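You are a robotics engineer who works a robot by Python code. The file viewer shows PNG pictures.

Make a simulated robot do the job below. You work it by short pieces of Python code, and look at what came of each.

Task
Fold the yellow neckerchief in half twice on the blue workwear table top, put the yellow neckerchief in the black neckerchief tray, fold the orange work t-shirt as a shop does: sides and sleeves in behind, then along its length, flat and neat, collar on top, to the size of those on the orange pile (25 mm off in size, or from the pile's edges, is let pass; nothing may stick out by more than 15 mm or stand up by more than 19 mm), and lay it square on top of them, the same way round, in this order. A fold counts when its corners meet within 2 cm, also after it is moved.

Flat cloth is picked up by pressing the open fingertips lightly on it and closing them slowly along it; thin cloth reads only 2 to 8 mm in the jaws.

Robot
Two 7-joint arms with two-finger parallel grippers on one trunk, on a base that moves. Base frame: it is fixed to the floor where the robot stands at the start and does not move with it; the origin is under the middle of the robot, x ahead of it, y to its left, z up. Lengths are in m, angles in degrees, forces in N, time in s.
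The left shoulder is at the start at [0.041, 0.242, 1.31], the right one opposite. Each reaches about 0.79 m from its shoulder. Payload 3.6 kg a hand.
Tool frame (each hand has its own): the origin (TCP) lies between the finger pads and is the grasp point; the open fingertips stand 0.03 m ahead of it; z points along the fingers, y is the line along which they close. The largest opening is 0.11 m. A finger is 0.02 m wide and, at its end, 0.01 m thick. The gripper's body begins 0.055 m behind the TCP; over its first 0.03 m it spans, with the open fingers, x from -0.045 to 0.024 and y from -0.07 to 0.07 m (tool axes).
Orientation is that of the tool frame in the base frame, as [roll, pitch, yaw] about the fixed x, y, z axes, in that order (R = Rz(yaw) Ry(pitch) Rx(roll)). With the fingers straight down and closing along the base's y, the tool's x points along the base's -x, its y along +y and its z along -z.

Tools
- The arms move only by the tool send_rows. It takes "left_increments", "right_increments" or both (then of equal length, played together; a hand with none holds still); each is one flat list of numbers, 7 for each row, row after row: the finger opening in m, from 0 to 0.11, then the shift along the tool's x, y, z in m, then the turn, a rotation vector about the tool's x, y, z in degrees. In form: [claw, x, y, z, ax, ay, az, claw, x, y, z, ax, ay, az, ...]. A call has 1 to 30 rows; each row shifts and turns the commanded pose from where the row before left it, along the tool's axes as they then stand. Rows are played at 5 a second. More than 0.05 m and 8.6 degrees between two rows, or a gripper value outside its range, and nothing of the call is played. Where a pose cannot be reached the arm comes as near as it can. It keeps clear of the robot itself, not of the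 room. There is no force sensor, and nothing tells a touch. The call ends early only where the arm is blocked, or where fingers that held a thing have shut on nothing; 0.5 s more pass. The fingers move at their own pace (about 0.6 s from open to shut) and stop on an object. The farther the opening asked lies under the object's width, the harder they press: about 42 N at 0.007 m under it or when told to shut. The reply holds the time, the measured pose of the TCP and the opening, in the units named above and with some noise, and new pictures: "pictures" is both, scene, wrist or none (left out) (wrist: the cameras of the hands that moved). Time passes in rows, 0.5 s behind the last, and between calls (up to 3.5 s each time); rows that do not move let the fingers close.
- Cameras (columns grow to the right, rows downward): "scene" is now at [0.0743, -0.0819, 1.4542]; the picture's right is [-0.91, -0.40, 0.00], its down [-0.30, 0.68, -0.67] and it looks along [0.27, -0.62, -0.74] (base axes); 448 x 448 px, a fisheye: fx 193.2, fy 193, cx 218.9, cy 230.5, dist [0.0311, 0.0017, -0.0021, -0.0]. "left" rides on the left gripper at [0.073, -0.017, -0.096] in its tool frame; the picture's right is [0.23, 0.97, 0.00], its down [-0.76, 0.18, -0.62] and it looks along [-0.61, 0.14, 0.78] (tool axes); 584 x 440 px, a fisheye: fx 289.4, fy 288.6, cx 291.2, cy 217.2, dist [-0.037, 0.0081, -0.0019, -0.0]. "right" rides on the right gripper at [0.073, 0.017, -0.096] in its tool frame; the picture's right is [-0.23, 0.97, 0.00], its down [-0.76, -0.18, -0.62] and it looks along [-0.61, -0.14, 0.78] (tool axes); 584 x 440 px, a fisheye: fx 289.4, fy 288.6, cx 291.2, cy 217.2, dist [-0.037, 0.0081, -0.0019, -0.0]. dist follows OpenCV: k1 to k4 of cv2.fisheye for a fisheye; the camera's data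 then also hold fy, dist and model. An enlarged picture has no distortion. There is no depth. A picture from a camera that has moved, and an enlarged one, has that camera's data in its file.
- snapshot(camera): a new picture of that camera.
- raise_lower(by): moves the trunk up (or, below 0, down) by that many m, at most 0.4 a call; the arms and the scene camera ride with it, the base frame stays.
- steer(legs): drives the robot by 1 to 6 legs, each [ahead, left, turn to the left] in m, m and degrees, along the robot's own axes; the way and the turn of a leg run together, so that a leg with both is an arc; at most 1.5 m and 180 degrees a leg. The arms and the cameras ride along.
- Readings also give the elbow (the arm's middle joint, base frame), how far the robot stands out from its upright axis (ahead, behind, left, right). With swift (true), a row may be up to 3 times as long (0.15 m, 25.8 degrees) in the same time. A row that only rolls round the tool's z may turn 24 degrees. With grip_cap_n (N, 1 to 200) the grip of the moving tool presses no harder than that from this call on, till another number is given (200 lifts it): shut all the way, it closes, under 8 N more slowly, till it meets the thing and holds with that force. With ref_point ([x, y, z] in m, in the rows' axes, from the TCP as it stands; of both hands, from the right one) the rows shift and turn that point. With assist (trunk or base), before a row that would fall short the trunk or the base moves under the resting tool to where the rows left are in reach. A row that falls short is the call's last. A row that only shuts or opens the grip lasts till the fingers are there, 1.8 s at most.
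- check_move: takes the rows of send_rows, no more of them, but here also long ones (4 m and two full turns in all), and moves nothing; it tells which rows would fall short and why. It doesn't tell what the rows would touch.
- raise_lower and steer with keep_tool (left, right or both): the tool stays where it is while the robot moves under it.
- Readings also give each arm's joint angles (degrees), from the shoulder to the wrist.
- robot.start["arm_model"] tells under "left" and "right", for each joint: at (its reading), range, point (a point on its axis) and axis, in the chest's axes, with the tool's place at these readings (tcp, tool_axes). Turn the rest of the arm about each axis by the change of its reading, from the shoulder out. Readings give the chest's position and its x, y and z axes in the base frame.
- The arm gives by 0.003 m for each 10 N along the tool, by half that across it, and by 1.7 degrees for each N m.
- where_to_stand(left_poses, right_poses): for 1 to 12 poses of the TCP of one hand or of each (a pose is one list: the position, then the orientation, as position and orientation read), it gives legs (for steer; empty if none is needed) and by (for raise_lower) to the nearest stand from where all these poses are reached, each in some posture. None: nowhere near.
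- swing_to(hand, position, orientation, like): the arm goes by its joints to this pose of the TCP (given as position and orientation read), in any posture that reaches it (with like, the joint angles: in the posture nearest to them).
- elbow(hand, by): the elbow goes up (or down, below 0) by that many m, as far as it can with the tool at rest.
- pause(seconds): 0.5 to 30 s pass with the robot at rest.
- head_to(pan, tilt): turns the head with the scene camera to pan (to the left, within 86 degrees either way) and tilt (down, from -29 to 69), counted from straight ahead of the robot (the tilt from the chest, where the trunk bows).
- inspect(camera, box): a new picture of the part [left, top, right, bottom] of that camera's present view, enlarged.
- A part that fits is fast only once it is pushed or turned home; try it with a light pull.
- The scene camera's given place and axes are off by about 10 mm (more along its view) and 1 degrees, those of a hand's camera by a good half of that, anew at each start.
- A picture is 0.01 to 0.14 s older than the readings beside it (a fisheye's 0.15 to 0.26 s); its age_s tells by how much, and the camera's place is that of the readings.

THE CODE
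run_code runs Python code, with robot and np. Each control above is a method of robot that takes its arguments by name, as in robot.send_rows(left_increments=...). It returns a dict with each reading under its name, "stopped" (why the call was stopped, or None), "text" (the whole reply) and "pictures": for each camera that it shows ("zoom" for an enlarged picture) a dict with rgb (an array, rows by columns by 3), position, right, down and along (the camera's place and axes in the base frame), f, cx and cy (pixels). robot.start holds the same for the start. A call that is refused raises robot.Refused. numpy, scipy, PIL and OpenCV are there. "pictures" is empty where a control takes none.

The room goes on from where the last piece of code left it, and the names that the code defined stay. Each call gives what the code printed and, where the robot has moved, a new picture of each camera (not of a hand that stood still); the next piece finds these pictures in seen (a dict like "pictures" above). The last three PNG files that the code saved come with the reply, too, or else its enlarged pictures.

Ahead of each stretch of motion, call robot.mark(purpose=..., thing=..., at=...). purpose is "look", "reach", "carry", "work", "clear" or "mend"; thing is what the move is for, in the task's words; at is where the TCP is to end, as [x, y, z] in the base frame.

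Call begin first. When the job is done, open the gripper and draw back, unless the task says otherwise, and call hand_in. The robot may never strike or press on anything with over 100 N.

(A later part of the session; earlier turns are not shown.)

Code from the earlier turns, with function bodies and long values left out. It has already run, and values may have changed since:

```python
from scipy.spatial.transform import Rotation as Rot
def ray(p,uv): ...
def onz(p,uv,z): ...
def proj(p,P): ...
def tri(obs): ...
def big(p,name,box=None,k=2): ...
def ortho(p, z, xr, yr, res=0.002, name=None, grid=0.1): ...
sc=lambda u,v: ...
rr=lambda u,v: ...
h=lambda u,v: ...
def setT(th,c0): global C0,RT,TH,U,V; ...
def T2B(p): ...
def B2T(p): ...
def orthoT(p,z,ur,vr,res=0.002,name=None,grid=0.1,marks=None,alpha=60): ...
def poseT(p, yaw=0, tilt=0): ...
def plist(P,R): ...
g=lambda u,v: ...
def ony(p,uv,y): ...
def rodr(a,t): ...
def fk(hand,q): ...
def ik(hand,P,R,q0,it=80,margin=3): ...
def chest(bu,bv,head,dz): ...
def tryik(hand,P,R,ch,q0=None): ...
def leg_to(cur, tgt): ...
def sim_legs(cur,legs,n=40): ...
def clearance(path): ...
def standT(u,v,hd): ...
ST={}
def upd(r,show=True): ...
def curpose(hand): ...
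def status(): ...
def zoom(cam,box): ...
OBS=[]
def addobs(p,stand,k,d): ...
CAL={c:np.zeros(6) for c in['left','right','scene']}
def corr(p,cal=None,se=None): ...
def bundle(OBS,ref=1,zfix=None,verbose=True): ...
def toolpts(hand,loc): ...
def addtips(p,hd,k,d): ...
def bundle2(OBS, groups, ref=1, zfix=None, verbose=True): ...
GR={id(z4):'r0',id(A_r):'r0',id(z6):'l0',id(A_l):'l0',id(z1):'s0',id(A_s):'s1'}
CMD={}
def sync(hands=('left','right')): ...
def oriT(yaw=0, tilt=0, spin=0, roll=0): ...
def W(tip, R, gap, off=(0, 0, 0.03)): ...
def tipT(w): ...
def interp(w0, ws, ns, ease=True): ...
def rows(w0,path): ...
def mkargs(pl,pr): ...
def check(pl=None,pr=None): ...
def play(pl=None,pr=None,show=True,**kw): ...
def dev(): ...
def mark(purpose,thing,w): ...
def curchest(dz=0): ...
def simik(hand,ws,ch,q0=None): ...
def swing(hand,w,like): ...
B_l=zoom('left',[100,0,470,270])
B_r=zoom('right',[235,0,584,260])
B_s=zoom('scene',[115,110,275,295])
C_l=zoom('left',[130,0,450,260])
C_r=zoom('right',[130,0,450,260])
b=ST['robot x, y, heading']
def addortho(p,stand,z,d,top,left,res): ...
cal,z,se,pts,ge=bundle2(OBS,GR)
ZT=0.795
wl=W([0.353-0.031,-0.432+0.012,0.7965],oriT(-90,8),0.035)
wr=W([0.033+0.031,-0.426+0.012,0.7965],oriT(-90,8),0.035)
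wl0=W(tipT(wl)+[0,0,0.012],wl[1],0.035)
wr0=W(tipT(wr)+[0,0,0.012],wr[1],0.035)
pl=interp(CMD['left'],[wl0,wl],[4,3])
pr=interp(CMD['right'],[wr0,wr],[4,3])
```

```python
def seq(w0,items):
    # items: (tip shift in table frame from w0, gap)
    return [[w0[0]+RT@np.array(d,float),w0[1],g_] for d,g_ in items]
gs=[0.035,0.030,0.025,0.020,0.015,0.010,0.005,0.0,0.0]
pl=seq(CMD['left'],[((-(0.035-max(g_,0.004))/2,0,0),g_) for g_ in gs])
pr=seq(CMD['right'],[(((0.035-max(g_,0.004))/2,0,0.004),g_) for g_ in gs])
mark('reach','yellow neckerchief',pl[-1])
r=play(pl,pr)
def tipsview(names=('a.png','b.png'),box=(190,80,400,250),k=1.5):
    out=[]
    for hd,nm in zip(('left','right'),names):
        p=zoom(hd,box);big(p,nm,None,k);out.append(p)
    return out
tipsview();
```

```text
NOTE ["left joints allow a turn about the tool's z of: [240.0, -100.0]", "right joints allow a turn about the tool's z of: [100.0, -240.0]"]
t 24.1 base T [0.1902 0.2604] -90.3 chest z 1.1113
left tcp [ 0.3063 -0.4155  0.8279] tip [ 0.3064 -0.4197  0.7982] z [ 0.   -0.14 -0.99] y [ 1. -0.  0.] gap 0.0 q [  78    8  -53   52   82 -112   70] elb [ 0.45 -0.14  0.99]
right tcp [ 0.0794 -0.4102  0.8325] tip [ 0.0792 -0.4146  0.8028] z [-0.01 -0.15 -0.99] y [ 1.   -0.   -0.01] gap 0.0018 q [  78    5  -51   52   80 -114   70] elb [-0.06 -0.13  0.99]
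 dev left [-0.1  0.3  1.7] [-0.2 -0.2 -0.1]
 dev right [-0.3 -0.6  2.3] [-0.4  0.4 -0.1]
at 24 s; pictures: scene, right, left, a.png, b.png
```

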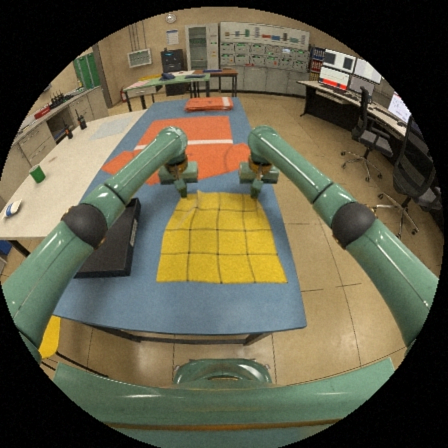

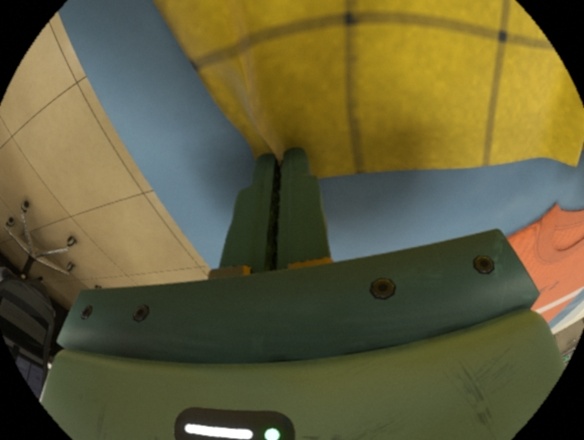

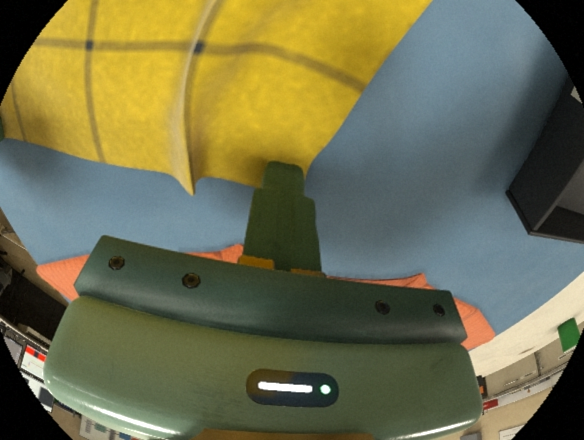

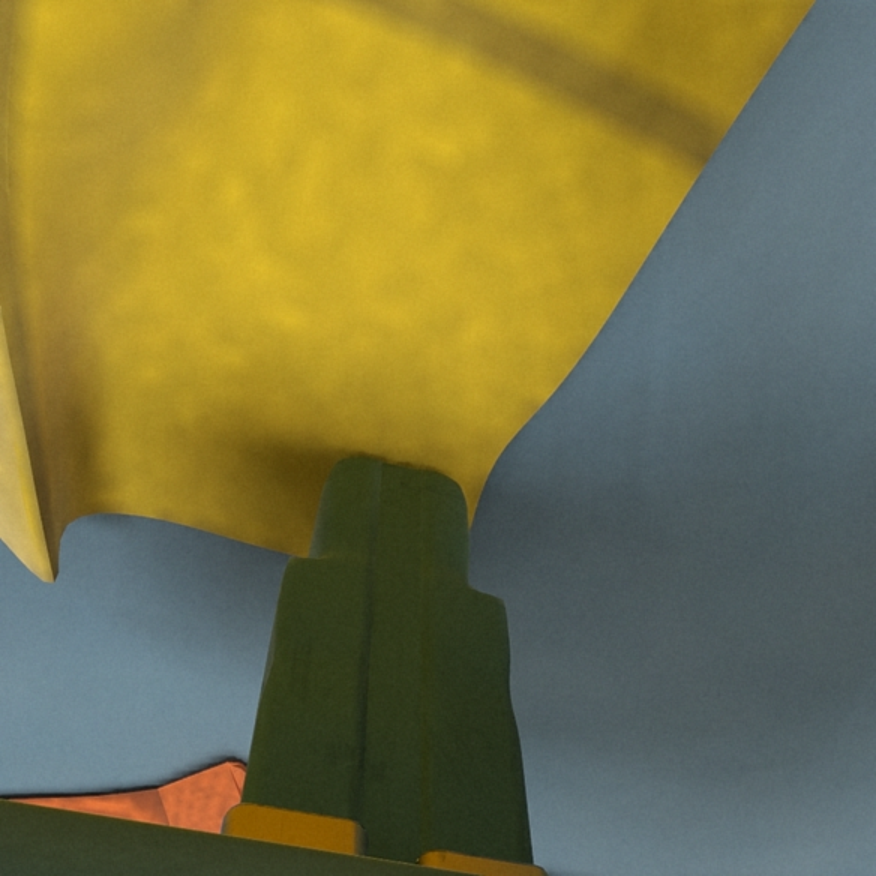

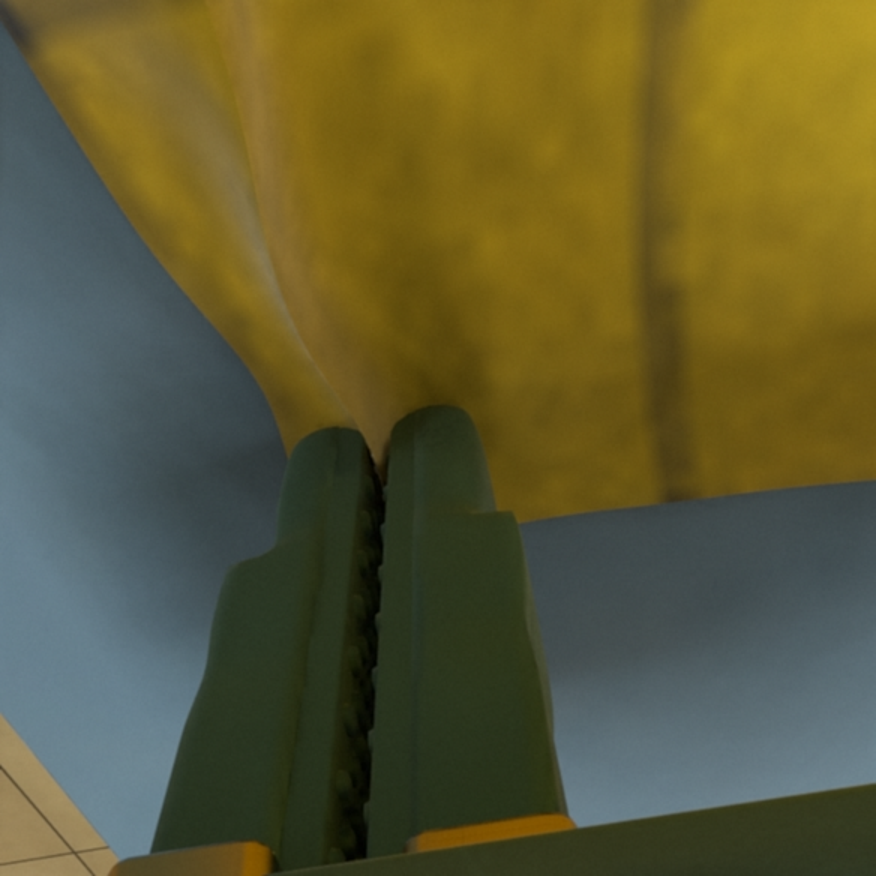

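```python
w0=CMD['left']
pl=seq(w0,[((x,0,0),g_) for x,g_ in [(0.002,0.008),(0.0055,0.015),(0.009,0.022),(0.0125,0.029),(0.0155,0.035),(0.0155,0.035)]])
# roll so that the inner (-u) finger comes lower
Rr=RT@Rot.from_euler('y',-0.5,degrees=True).as_matrix()@RT.T@w0[1]
pl.append(W(tipT(pl[-1])+[0,0,-0.0022],Rr,0.035));print(RT.T@Rr[:,1])
mark('mend','yellow neckerchief',pl[-1])
r=play(pl)
tipsview(box=(130,20,420,250));
```

```text
[1.     0.     0.0087]
NOTE ["left joints allow a turn about the tool's z of: [240.0, -100.0]"]
t 25.7 base T [0.1902 0.2604] -90.3 chest z 1.1114
left tcp [ 0.3209 -0.4156  0.8278] tip [ 0.3211 -0.4198  0.7981] z [ 0.   -0.14 -0.99] y [ 1.   -0.    0.01] gap 0.0344 q [  78    9  -52   53   82 -112   69] elb [ 0.46 -0.14  0.99]
right tcp [ 0.0794 -0.41    0.8326] tip [ 0.0792 -0.4144  0.8029] z [-0.01 -0.15 -0.99] y [ 1.   -0.   -0.01] gap 0.0018 q [  78    5  -51   52   80 -114   70] elb [-0.06 -0.13  0.99]
 dev left [-0.9  0.2  3.8] [ 0.   0.2 -0.2]
 dev right [-0.3 -0.4  2.4] [-0.4  0.3 -0.1]
at 26 s; pictures: scene, left, a.png, b.png
```

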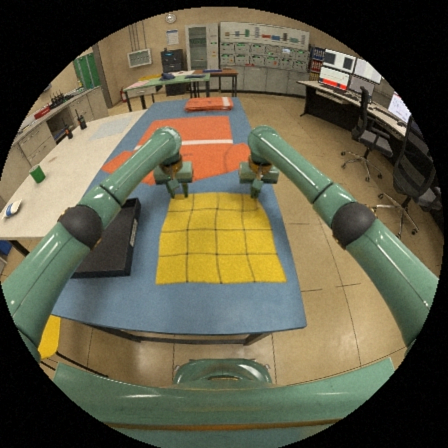

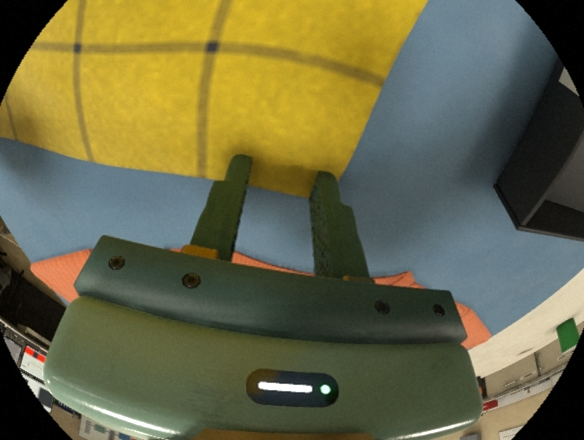

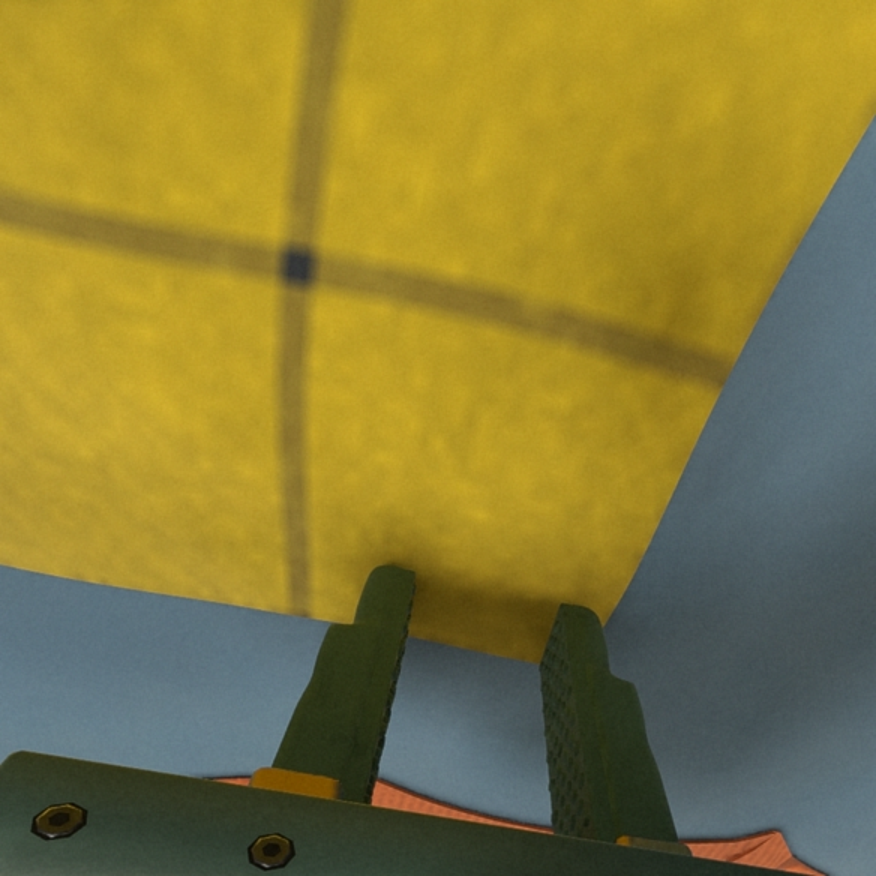

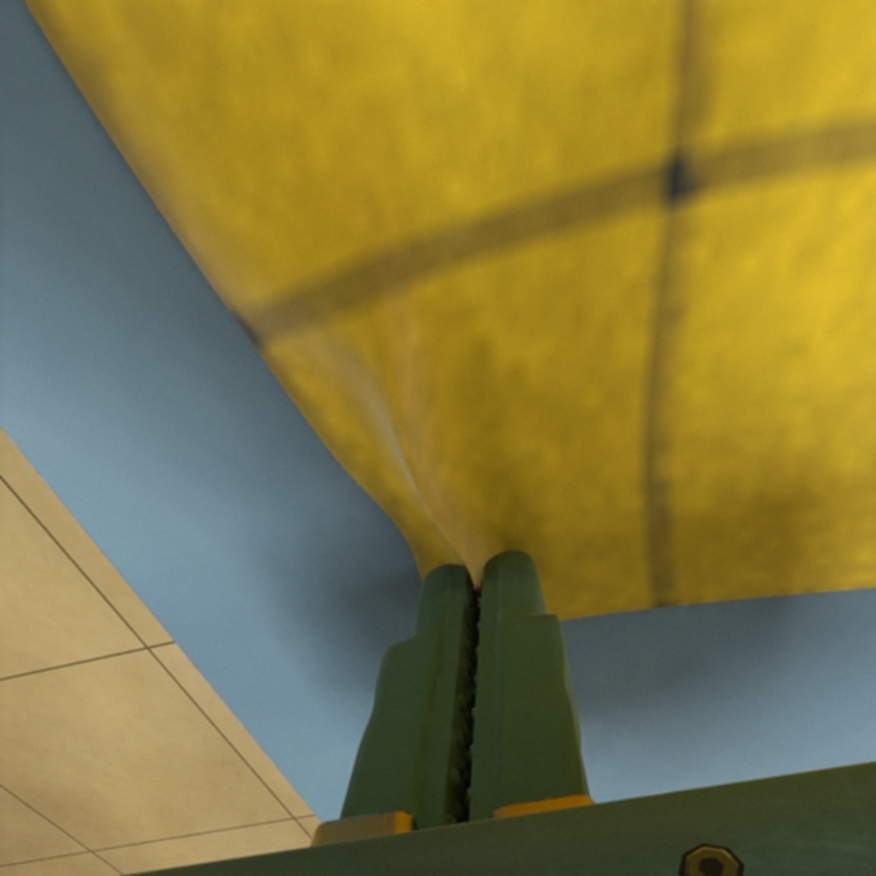

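```python
gs=[0.030,0.025,0.020,0.015,0.010,0.005,0.0,0.0]
pl=seq(CMD['left'],[((-(0.035-max(g_,0.004))/2,0,0),g_) for g_ in gs])
mark('reach','yellow neckerchief',pl[-1])
r=play(pl)
tipsview(box=(130,20,420,250));
```

```text
NOTE ["left joints allow a turn about the tool's z of: [240.0, -100.0]"]
t 27.8 base T [0.1902 0.2604] -90.3 chest z 1.1113
left tcp [ 0.3063 -0.4155  0.828 ] tip [ 0.3065 -0.4198  0.7983] z [ 0.01 -0.14 -0.99] y [1.   0.   0.01] gap 0.0017 q [  78    7  -53   52   82 -112   70] elb [ 0.45 -0.14  0.99]
right tcp [ 0.0796 -0.41    0.8325] tip [ 0.0795 -0.4144  0.8028] z [-0.01 -0.15 -0.99] y [ 1.   -0.   -0.01] gap 0.0018 q [  78    5  -51   52   80 -114   70] elb [-0.06 -0.13  0.99]
 dev left [-0.   0.2  4. ] [-0.1  0.2  0. ]
 dev right [-0.  -0.4  2.3] [-0.4  0.3 -0.1]
at 28 s; pictures: scene, left, a.png, b.png
```

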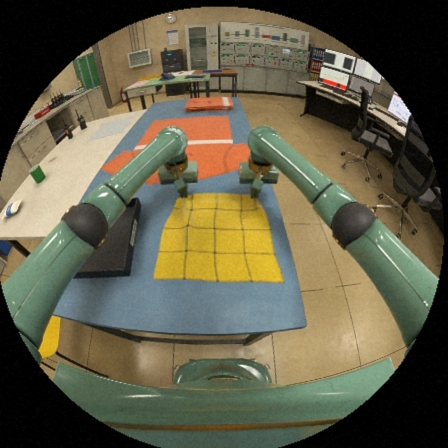

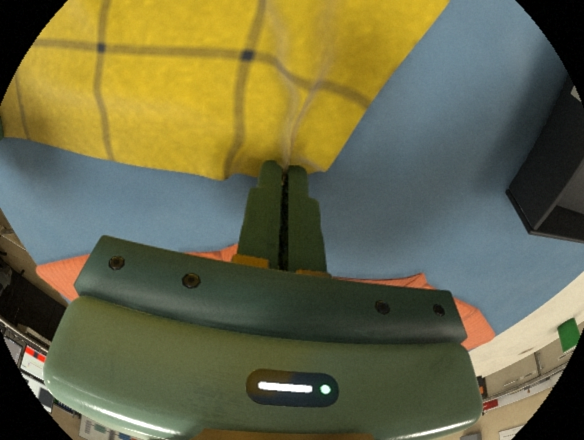

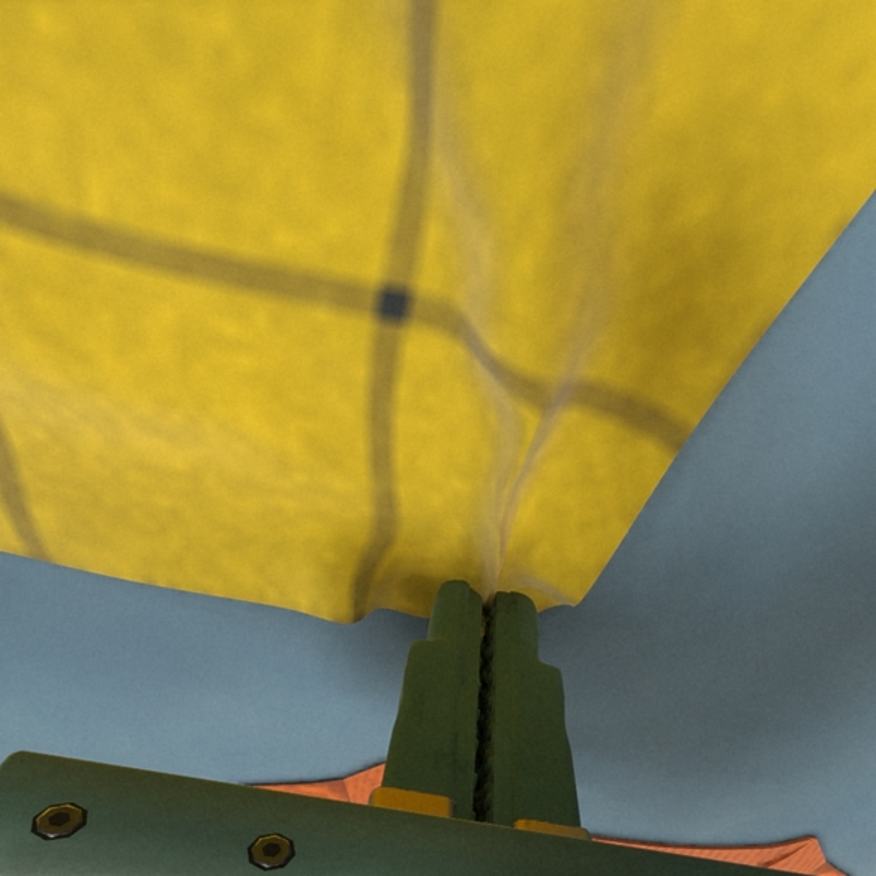

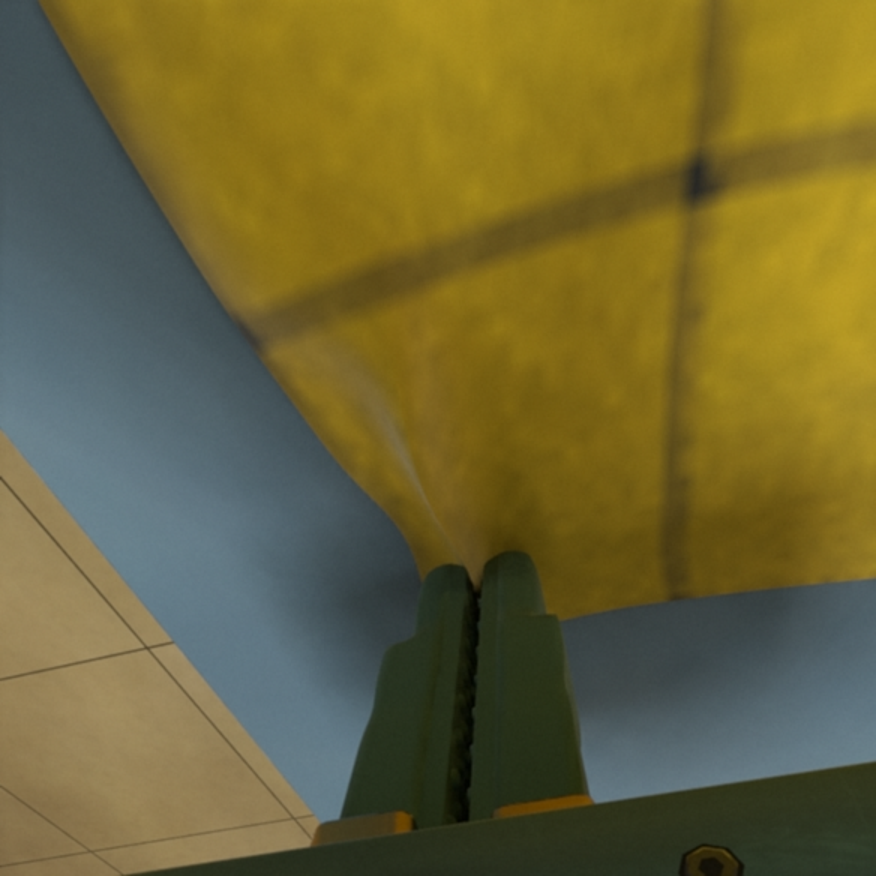

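```python
p=zoom('scene',[135,165,305,305]);big(p,'a.png',None,2.5)
orthoT([corr(p)],0.797,(-0.03,0.45),(-0.5,-0.04),0.0005,'b.png',grid=0.05);
```

```text
at 28 s; pictures: a.png, b.png
```

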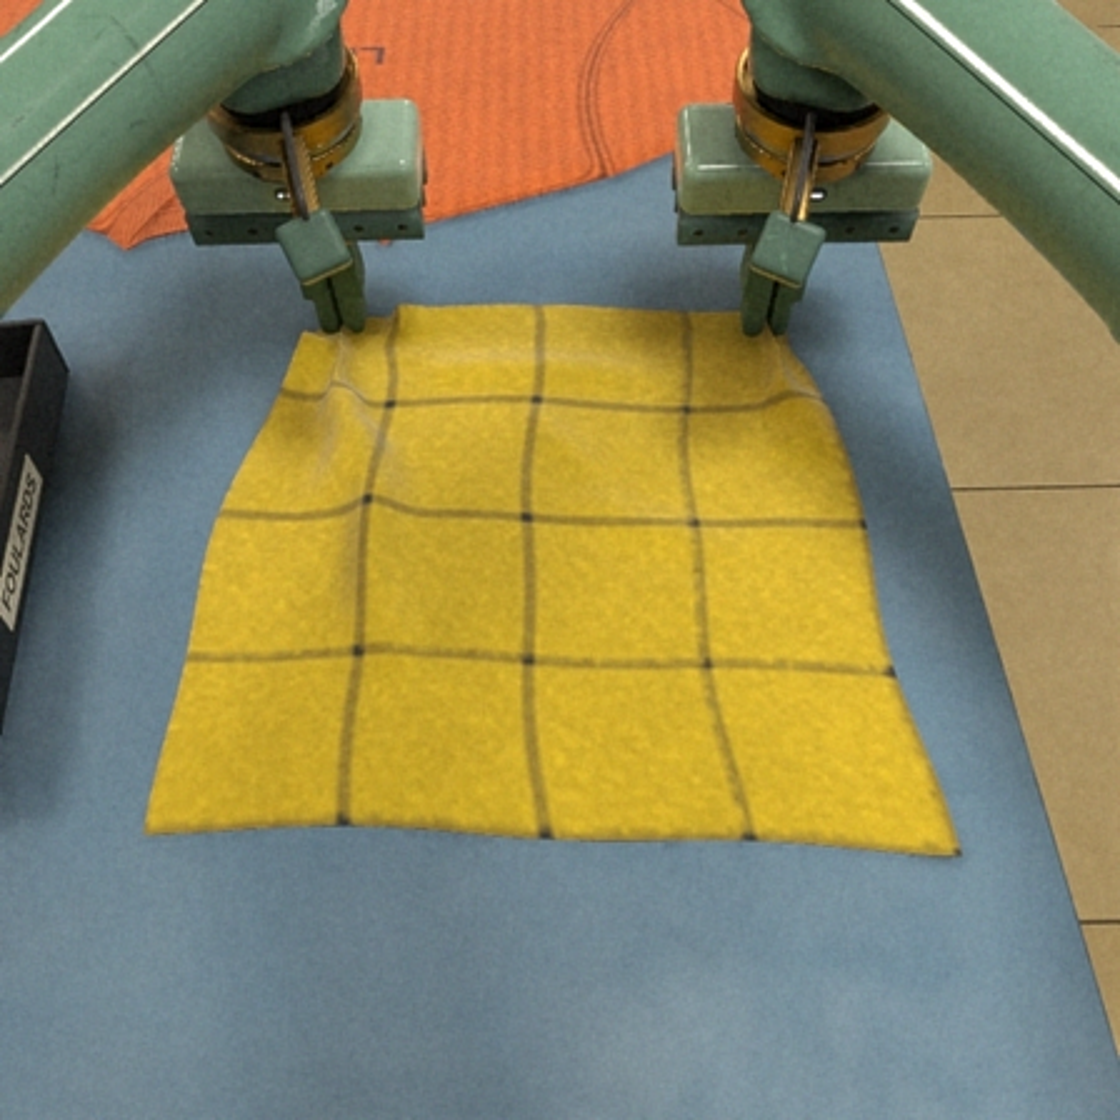

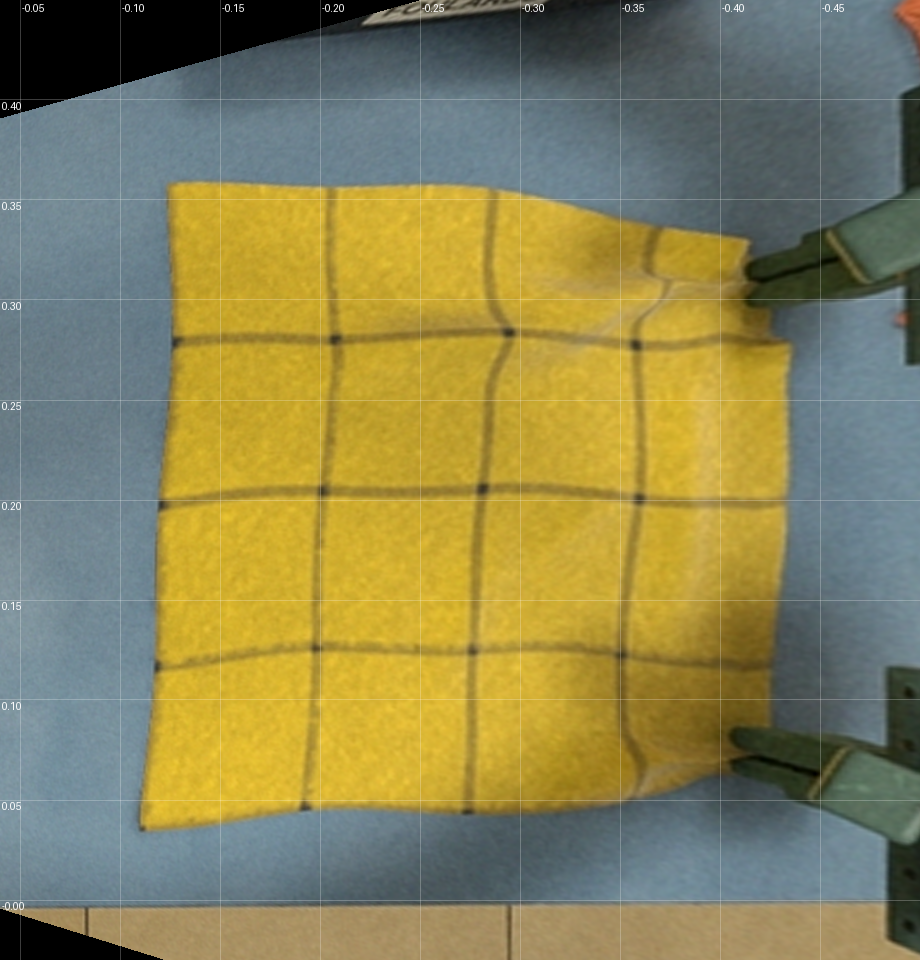

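```python
def arcpath(w0,end,H,n,tilts,yaw=-90,a1=180,zend=None,gap=0.0,spin=0,roll=0,a0=0,start=None):
    s0=tipT(w0) if start is None else np.array(start,float);e=np.array(end,float);out=[]
    for i in range(1,n+1):
        x=i/n;x=0.6*x+0.4*(3*x*x-2*x**3);a=np.radians(a0+(a1-a0)*x);f=(1-np.cos(a))/2
        f=0.75*f+0.25*a/np.pi
        p=s0+(e-s0)*f;p[2]+=H*np.sin(a)
        out.append(W(p,oriT(yaw,tilts[0]+(tilts[1]-tilts[0])*f,spin,roll),gap))
    return out
sl=tipT(CMD['left'])+[0,0,0.004];sr=tipT(CMD['right'])+[0,0,0.002]
pl=arcpath(CMD['left'],[0.311,-0.126,0.806],0.115,17,(8,25),a1=165,start=sl)
pr=arcpath(CMD['right'],[0.083,-0.115,0.810],0.115,17,(8,25),a1=165,start=sr)
print(np.array([tipT(w) for w in pl]));check(pl,pr);simik('left',pl[-1:],curchest());
```

```text
[[ 0.3066 -0.4166  0.8114]
 [ 0.3066 -0.4109  0.8267]
 [ 0.3068 -0.4019  0.8435]
 [ 0.307  -0.3894  0.861 ]
 [ 0.3072 -0.373   0.8778]
 [ 0.3075 -0.3529  0.8929]
 [ 0.3079 -0.3295  0.905 ]
 [ 0.3083 -0.3038  0.9132]
 [ 0.3087 -0.2769  0.917 ]
 [ 0.3091 -0.25    0.916 ]
 [ 0.3095 -0.2245  0.9106]
 [ 0.3098 -0.2013  0.9014]
 [ 0.3102 -0.1812  0.8894]
 [ 0.3104 -0.1647  0.8756]
 [ 0.3106 -0.1519  0.8614]
 [ 0.3107 -0.1424  0.8477]
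 [ 0.3108 -0.1359  0.8355]]
left_increments 17 max step 0.0279 1.6
right_increments 17 max step 0.0284 1.6
every row is in reach
left [ 0.311 -0.136  0.836] [  69   35  -76  141   98 -143  148] 0.0099 [ 0.58 -0.08  0.96]
at 28 s; pictures: scene
```

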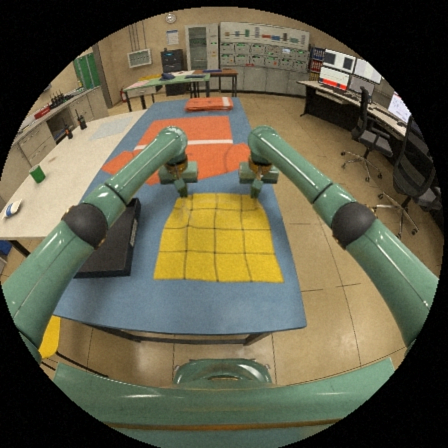

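```python
pl=arcpath(CMD['left'],[0.311,-0.126,0.806],0.115,17,(8,15),a1=165,start=sl)
pr=arcpath(CMD['right'],[0.083,-0.115,0.810],0.115,17,(8,15),a1=165,start=sr)
simik('left',pl[-1:],curchest());simik('right',pr[-1:],curchest());
mark('work','yellow neckerchief',pl[-1])
r=play(pl,pr)
tipsview(box=(100,0,480,280));
p=zoom('scene',[135,165,305,315]);big(p,'c.png',None,2.5)
```

```text
left [ 0.311 -0.136  0.836] [  70   36  -71  138  109 -140  144] 0.0001 [ 0.59 -0.08  0.97]
right [ 0.083 -0.125  0.84 ] [  71   32  -73  138  112 -143  149] 0.0001 [-0.19 -0.08  0.97]
NOTE ["left joints allow a turn about the tool's z of: [330.0, -30.0]", "right joints allow a turn about the tool's z of: [30.0, -330.0]"]
t 31.7 base T [0.1902 0.2604] -90.3 chest z 1.111
left tcp [ 0.3097 -0.1275  0.8636] tip [ 0.3097 -0.1351  0.8346] z [ 0.   -0.25 -0.97] y [1. 0. 0.] gap 0.0017 q [  74   36  -75  138  107 -135  143] elb [ 0.59 -0.08  0.98]
right tcp [ 0.0834 -0.1179  0.8671] tip [ 0.0834 -0.1256  0.8381] z [-0.   -0.26 -0.97] y [ 1.  0. -0.] gap 0.0018 q [  78   33  -79  138  108 -134  146] elb [-0.2  -0.09  0.99]
 dev left [-1.1  0.8 -0.9] [ 0.1 -0.1  0. ]
 dev right [ 0.5 -0.6 -1.4] [-0.   0.1  0.1]
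at 32 s; pictures: scene, right, left, a.png, b.png, c.png
```

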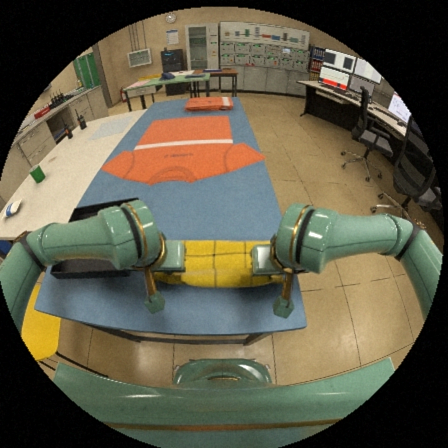

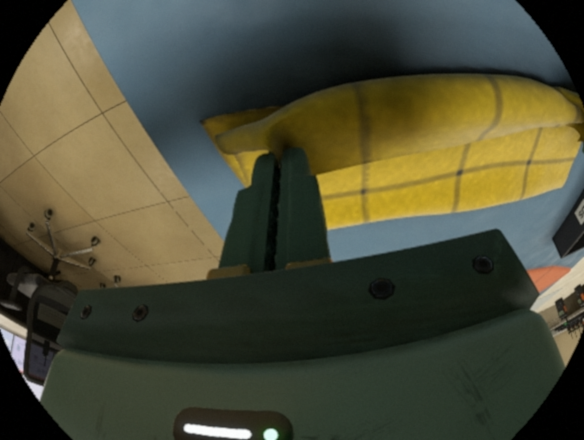

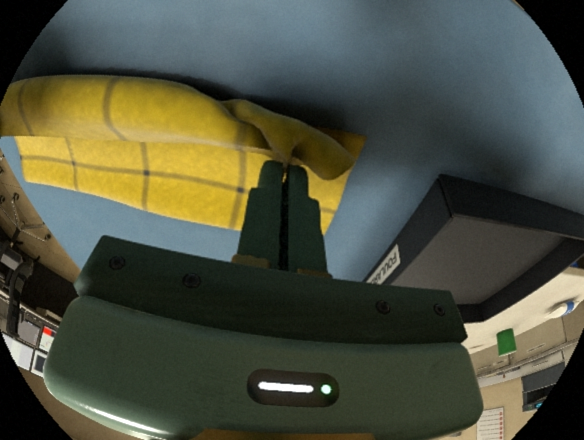

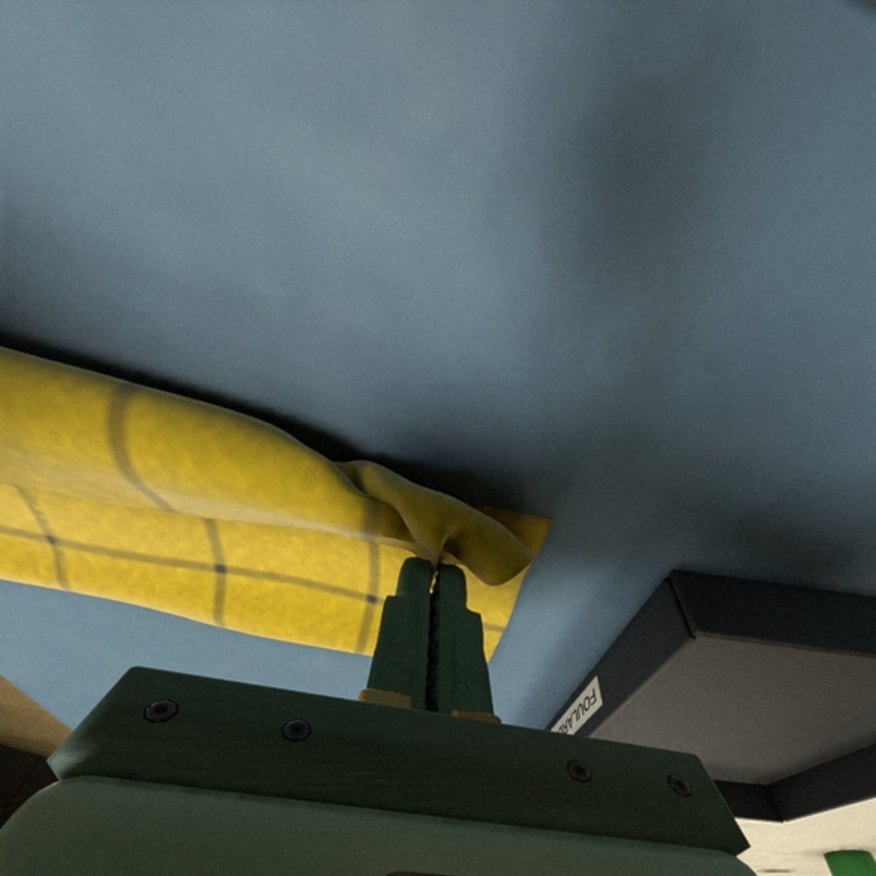

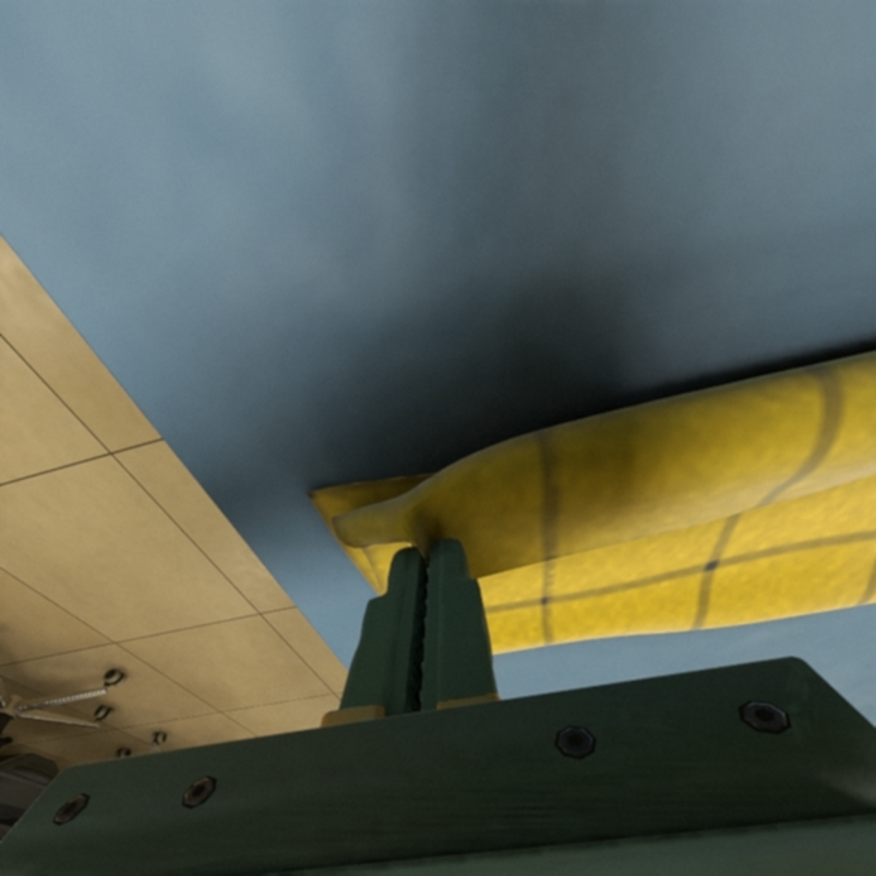

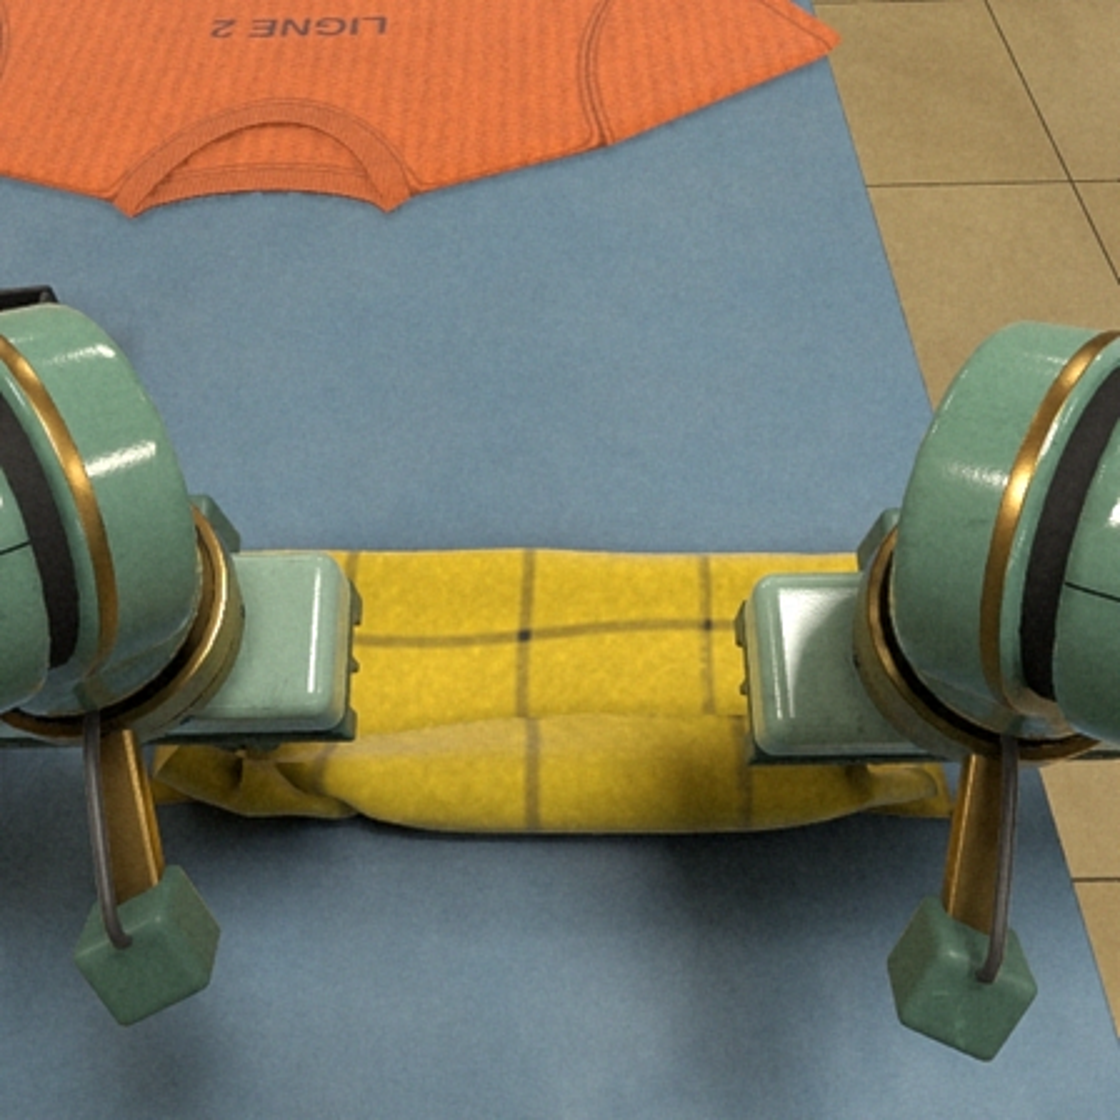

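```python
def at(p,uv,k,z): return B2T(onz(corr(p),((uv[0]+.5)/k-.5,(uv[1]+.5)/k-.5),z))
for uv,z_ in [((530,550),0.803),((525,635),0.802),((708,625),0.802),((530,715),0.835),((533,830),0.815),((950,815),0.797)]: print(uv,at(p,uv,2.5,z_))
pL=zoom('left',[0,40,400,280]);pR=zoom('right',[170,40,584,280])
orthoT([corr(pL)],0.798,(-0.03,0.45),(-0.4,-0.04),0.0005,'a.png',grid=0.05);
orthoT([corr(pR)],0.798,(-0.03,0.45),(-0.4,-0.04),0.0005,'b.png',grid=0.05);
```

```text
(530, 550) [ 0.2038 -0.2363  0.803 ]
(525, 635) [ 0.206  -0.1919  0.802 ]
(708, 625) [ 0.1255 -0.1956  0.802 ]
(530, 715) [ 0.2029 -0.1374  0.835 ]
(533, 830) [ 0.2023 -0.0996  0.815 ]
(950, 815) [ 0.037  -0.1099  0.797 ]
at 32 s; pictures: a.png, b.png
```

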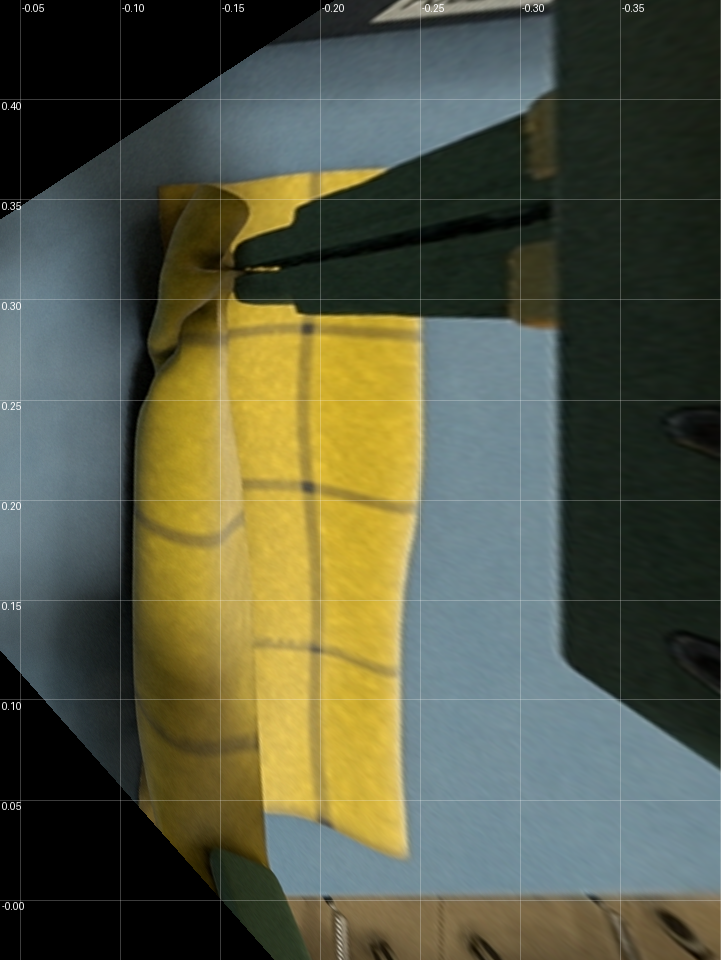

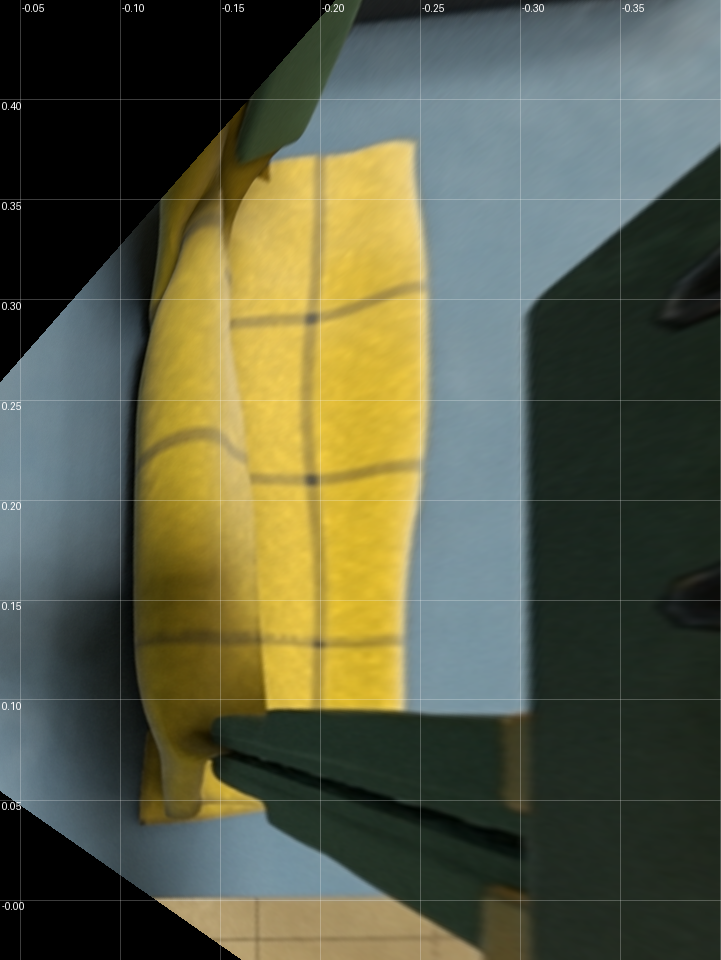

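```python
def two(ptsL,ptsR,ns):
    return interp(CMD['left'],ptsL,ns),interp(CMD['right'],ptsR,ns)
key=[(-0.185,0.115,25),(-0.26,0.15,38),(-0.32,0.125,48),(-0.27,0.10,58),(-0.222,0.07,66)]
Lw=[W([0.310,v_-0.005,0.797+h_],oriT(-90,t_),0) for v_,h_,t_ in key];Rw=[W([0.083,v_+0.005,0.801+h_],oriT(-90,t_),0) for v_,h_,t_ in key]
pl,pr=two(Lw,Rw,[4,3,3,3,3]);check(pl,pr);simik('left',Lw,curchest());
print('camera',B2T(Lw[-1][0]+Lw[-1][1]@[0.073,-0.017,-0.096]))
```

```text
left_increments 16 max step 0.0282 4.3
right_increments 16 max step 0.0282 4.3
every row is in reach
left [ 0.31  -0.19   0.912] [  85   35  -71  136  112 -139  143] 0.0 [ 0.59 -0.11  1.03]
left [ 0.31  -0.265  0.947] [  80   33  -62  129   97 -140  130] 0.0 [ 0.58 -0.11  1.01]
left [ 0.31  -0.325  0.922] [  67   30  -58  122   64 -123  107] 0.0 [ 0.57 -0.09  0.96]
left [ 0.31  -0.275  0.897] [  58   34  -66  134   44 -123  113] 0.0 [ 0.58 -0.05  0.92]
left [ 0.31  -0.227  0.867] [  51   37  -78  139   21 -122  119] 0.0 [ 0.59 -0.02  0.9 ]
camera [ 0.293  -0.0822  0.8516]
at 32 s; pictures: scene
```

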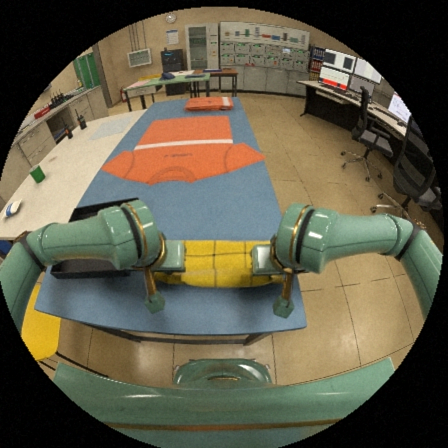

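```python
mark('mend','yellow neckerchief',pl[9])
r=play(pl[:10],pr[:10])
p=zoom('scene',[135,165,305,315]);big(p,'c.png',None,2.5)
```

```text
NOTE ["left joints allow a turn about the tool's z of: [300.0, -120.0]", "right joints allow a turn about the tool's z of: [120.0, -320.0]"]
t 34.3 base T [0.1902 0.2604] -90.3 chest z 1.1109
left tcp [ 0.3095 -0.3026  0.9416] tip [ 0.3096 -0.325   0.9216] z [ 0.01 -0.75 -0.67] y [1. 0. 0.] gap 0.0017 q [  70   31  -61  122   65 -123  109] elb [ 0.57 -0.09  0.97]
right tcp [ 0.0841 -0.2929  0.9452] tip [ 0.084  -0.3152  0.9252] z [-0.01 -0.74 -0.67] y [ 1.   -0.   -0.01] gap 0.0018 q [  74   29  -65  122   67 -124  114] elb [-0.18 -0.09  0.98]
 dev left [-0.4  0.  -0.4] [-0.2 -0.2  0.2]
 dev right [ 1.  -0.2 -0.8] [-0.1  0.3 -0.2]
at 34 s; pictures: scene, right, left, c.png
```

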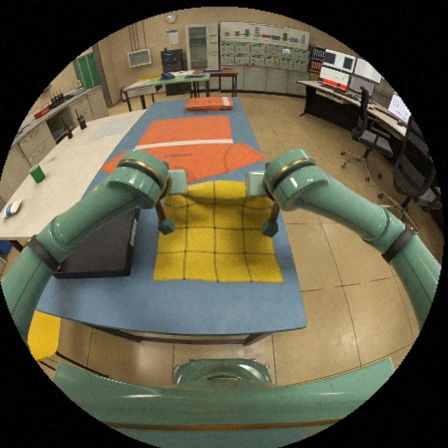

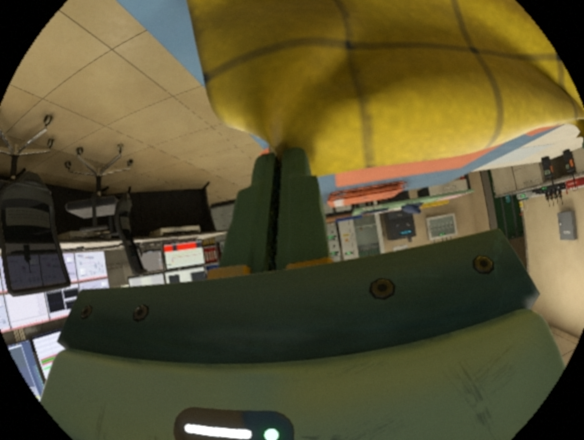

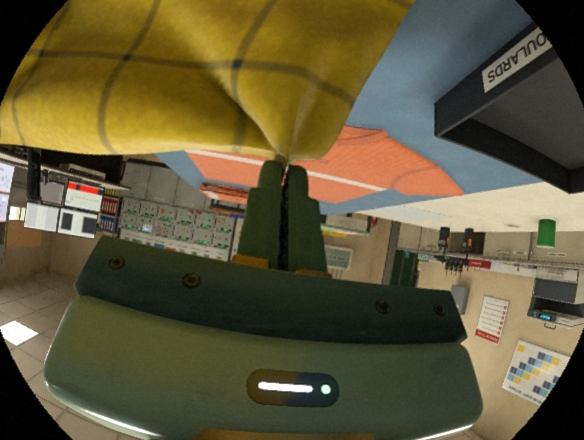

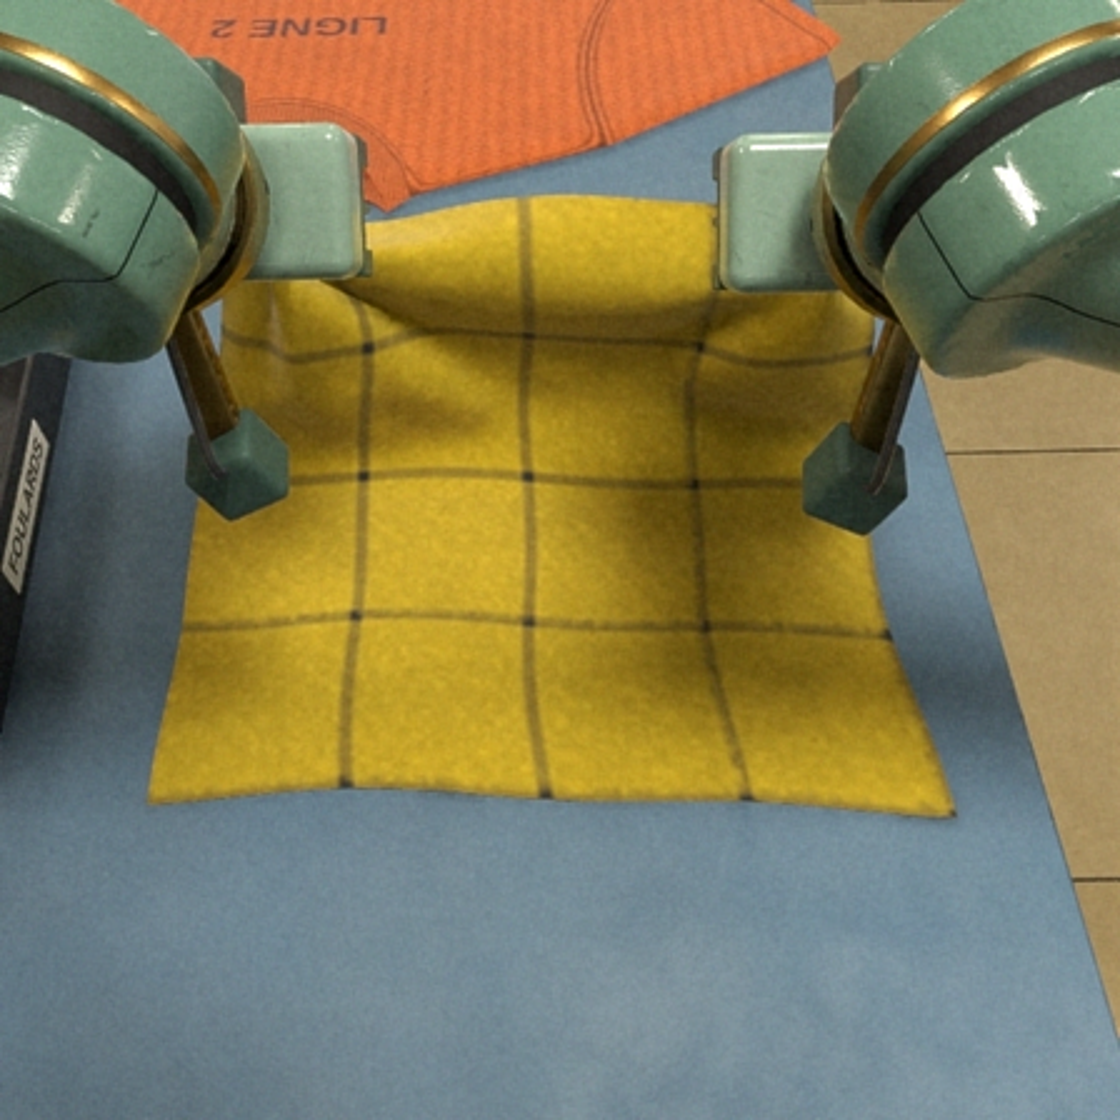

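```python
mark('work','yellow neckerchief',pl[-1])
r=play(pl[10:],pr[10:])
p=zoom('scene',[135,165,305,315]);big(p,'c.png',None,2.5)
orthoT([corr(p)],0.803,(-0.03,0.45),(-0.4,-0.04),0.0005,'b.png',grid=0.05);
```

```text
NOTE ["left joints allow a turn about the tool's z of: [360.0, -130.0]", "right joints allow a turn about the tool's z of: [130.0, -360.0]"]
t 36.1 base T [0.1902 0.2604] -90.3 chest z 1.1114
left tcp [ 0.3097 -0.1991  0.8785] tip [ 0.3097 -0.2265  0.8662] z [-0.   -0.91 -0.41] y [ 1. -0. -0.] gap 0.0017 q [  54   37  -80  139   23 -123  122] elb [ 0.6  -0.02  0.91]
right tcp [ 0.0827 -0.1896  0.8815] tip [ 0.0827 -0.217   0.8693] z [ 0.   -0.91 -0.41] y [ 1.  0. -0.] gap 0.0018 q [  57   34  -85  139   27 -128  127] elb [-0.2  -0.03  0.91]
 dev left [-0.3  0.5 -0.8] [ 0.2  0.1 -0.1]
 dev right [-0.3 -0.  -1.7] [-0.1  0.2  0.1]
at 36 s; pictures: scene, right, left, c.png, b.png
```

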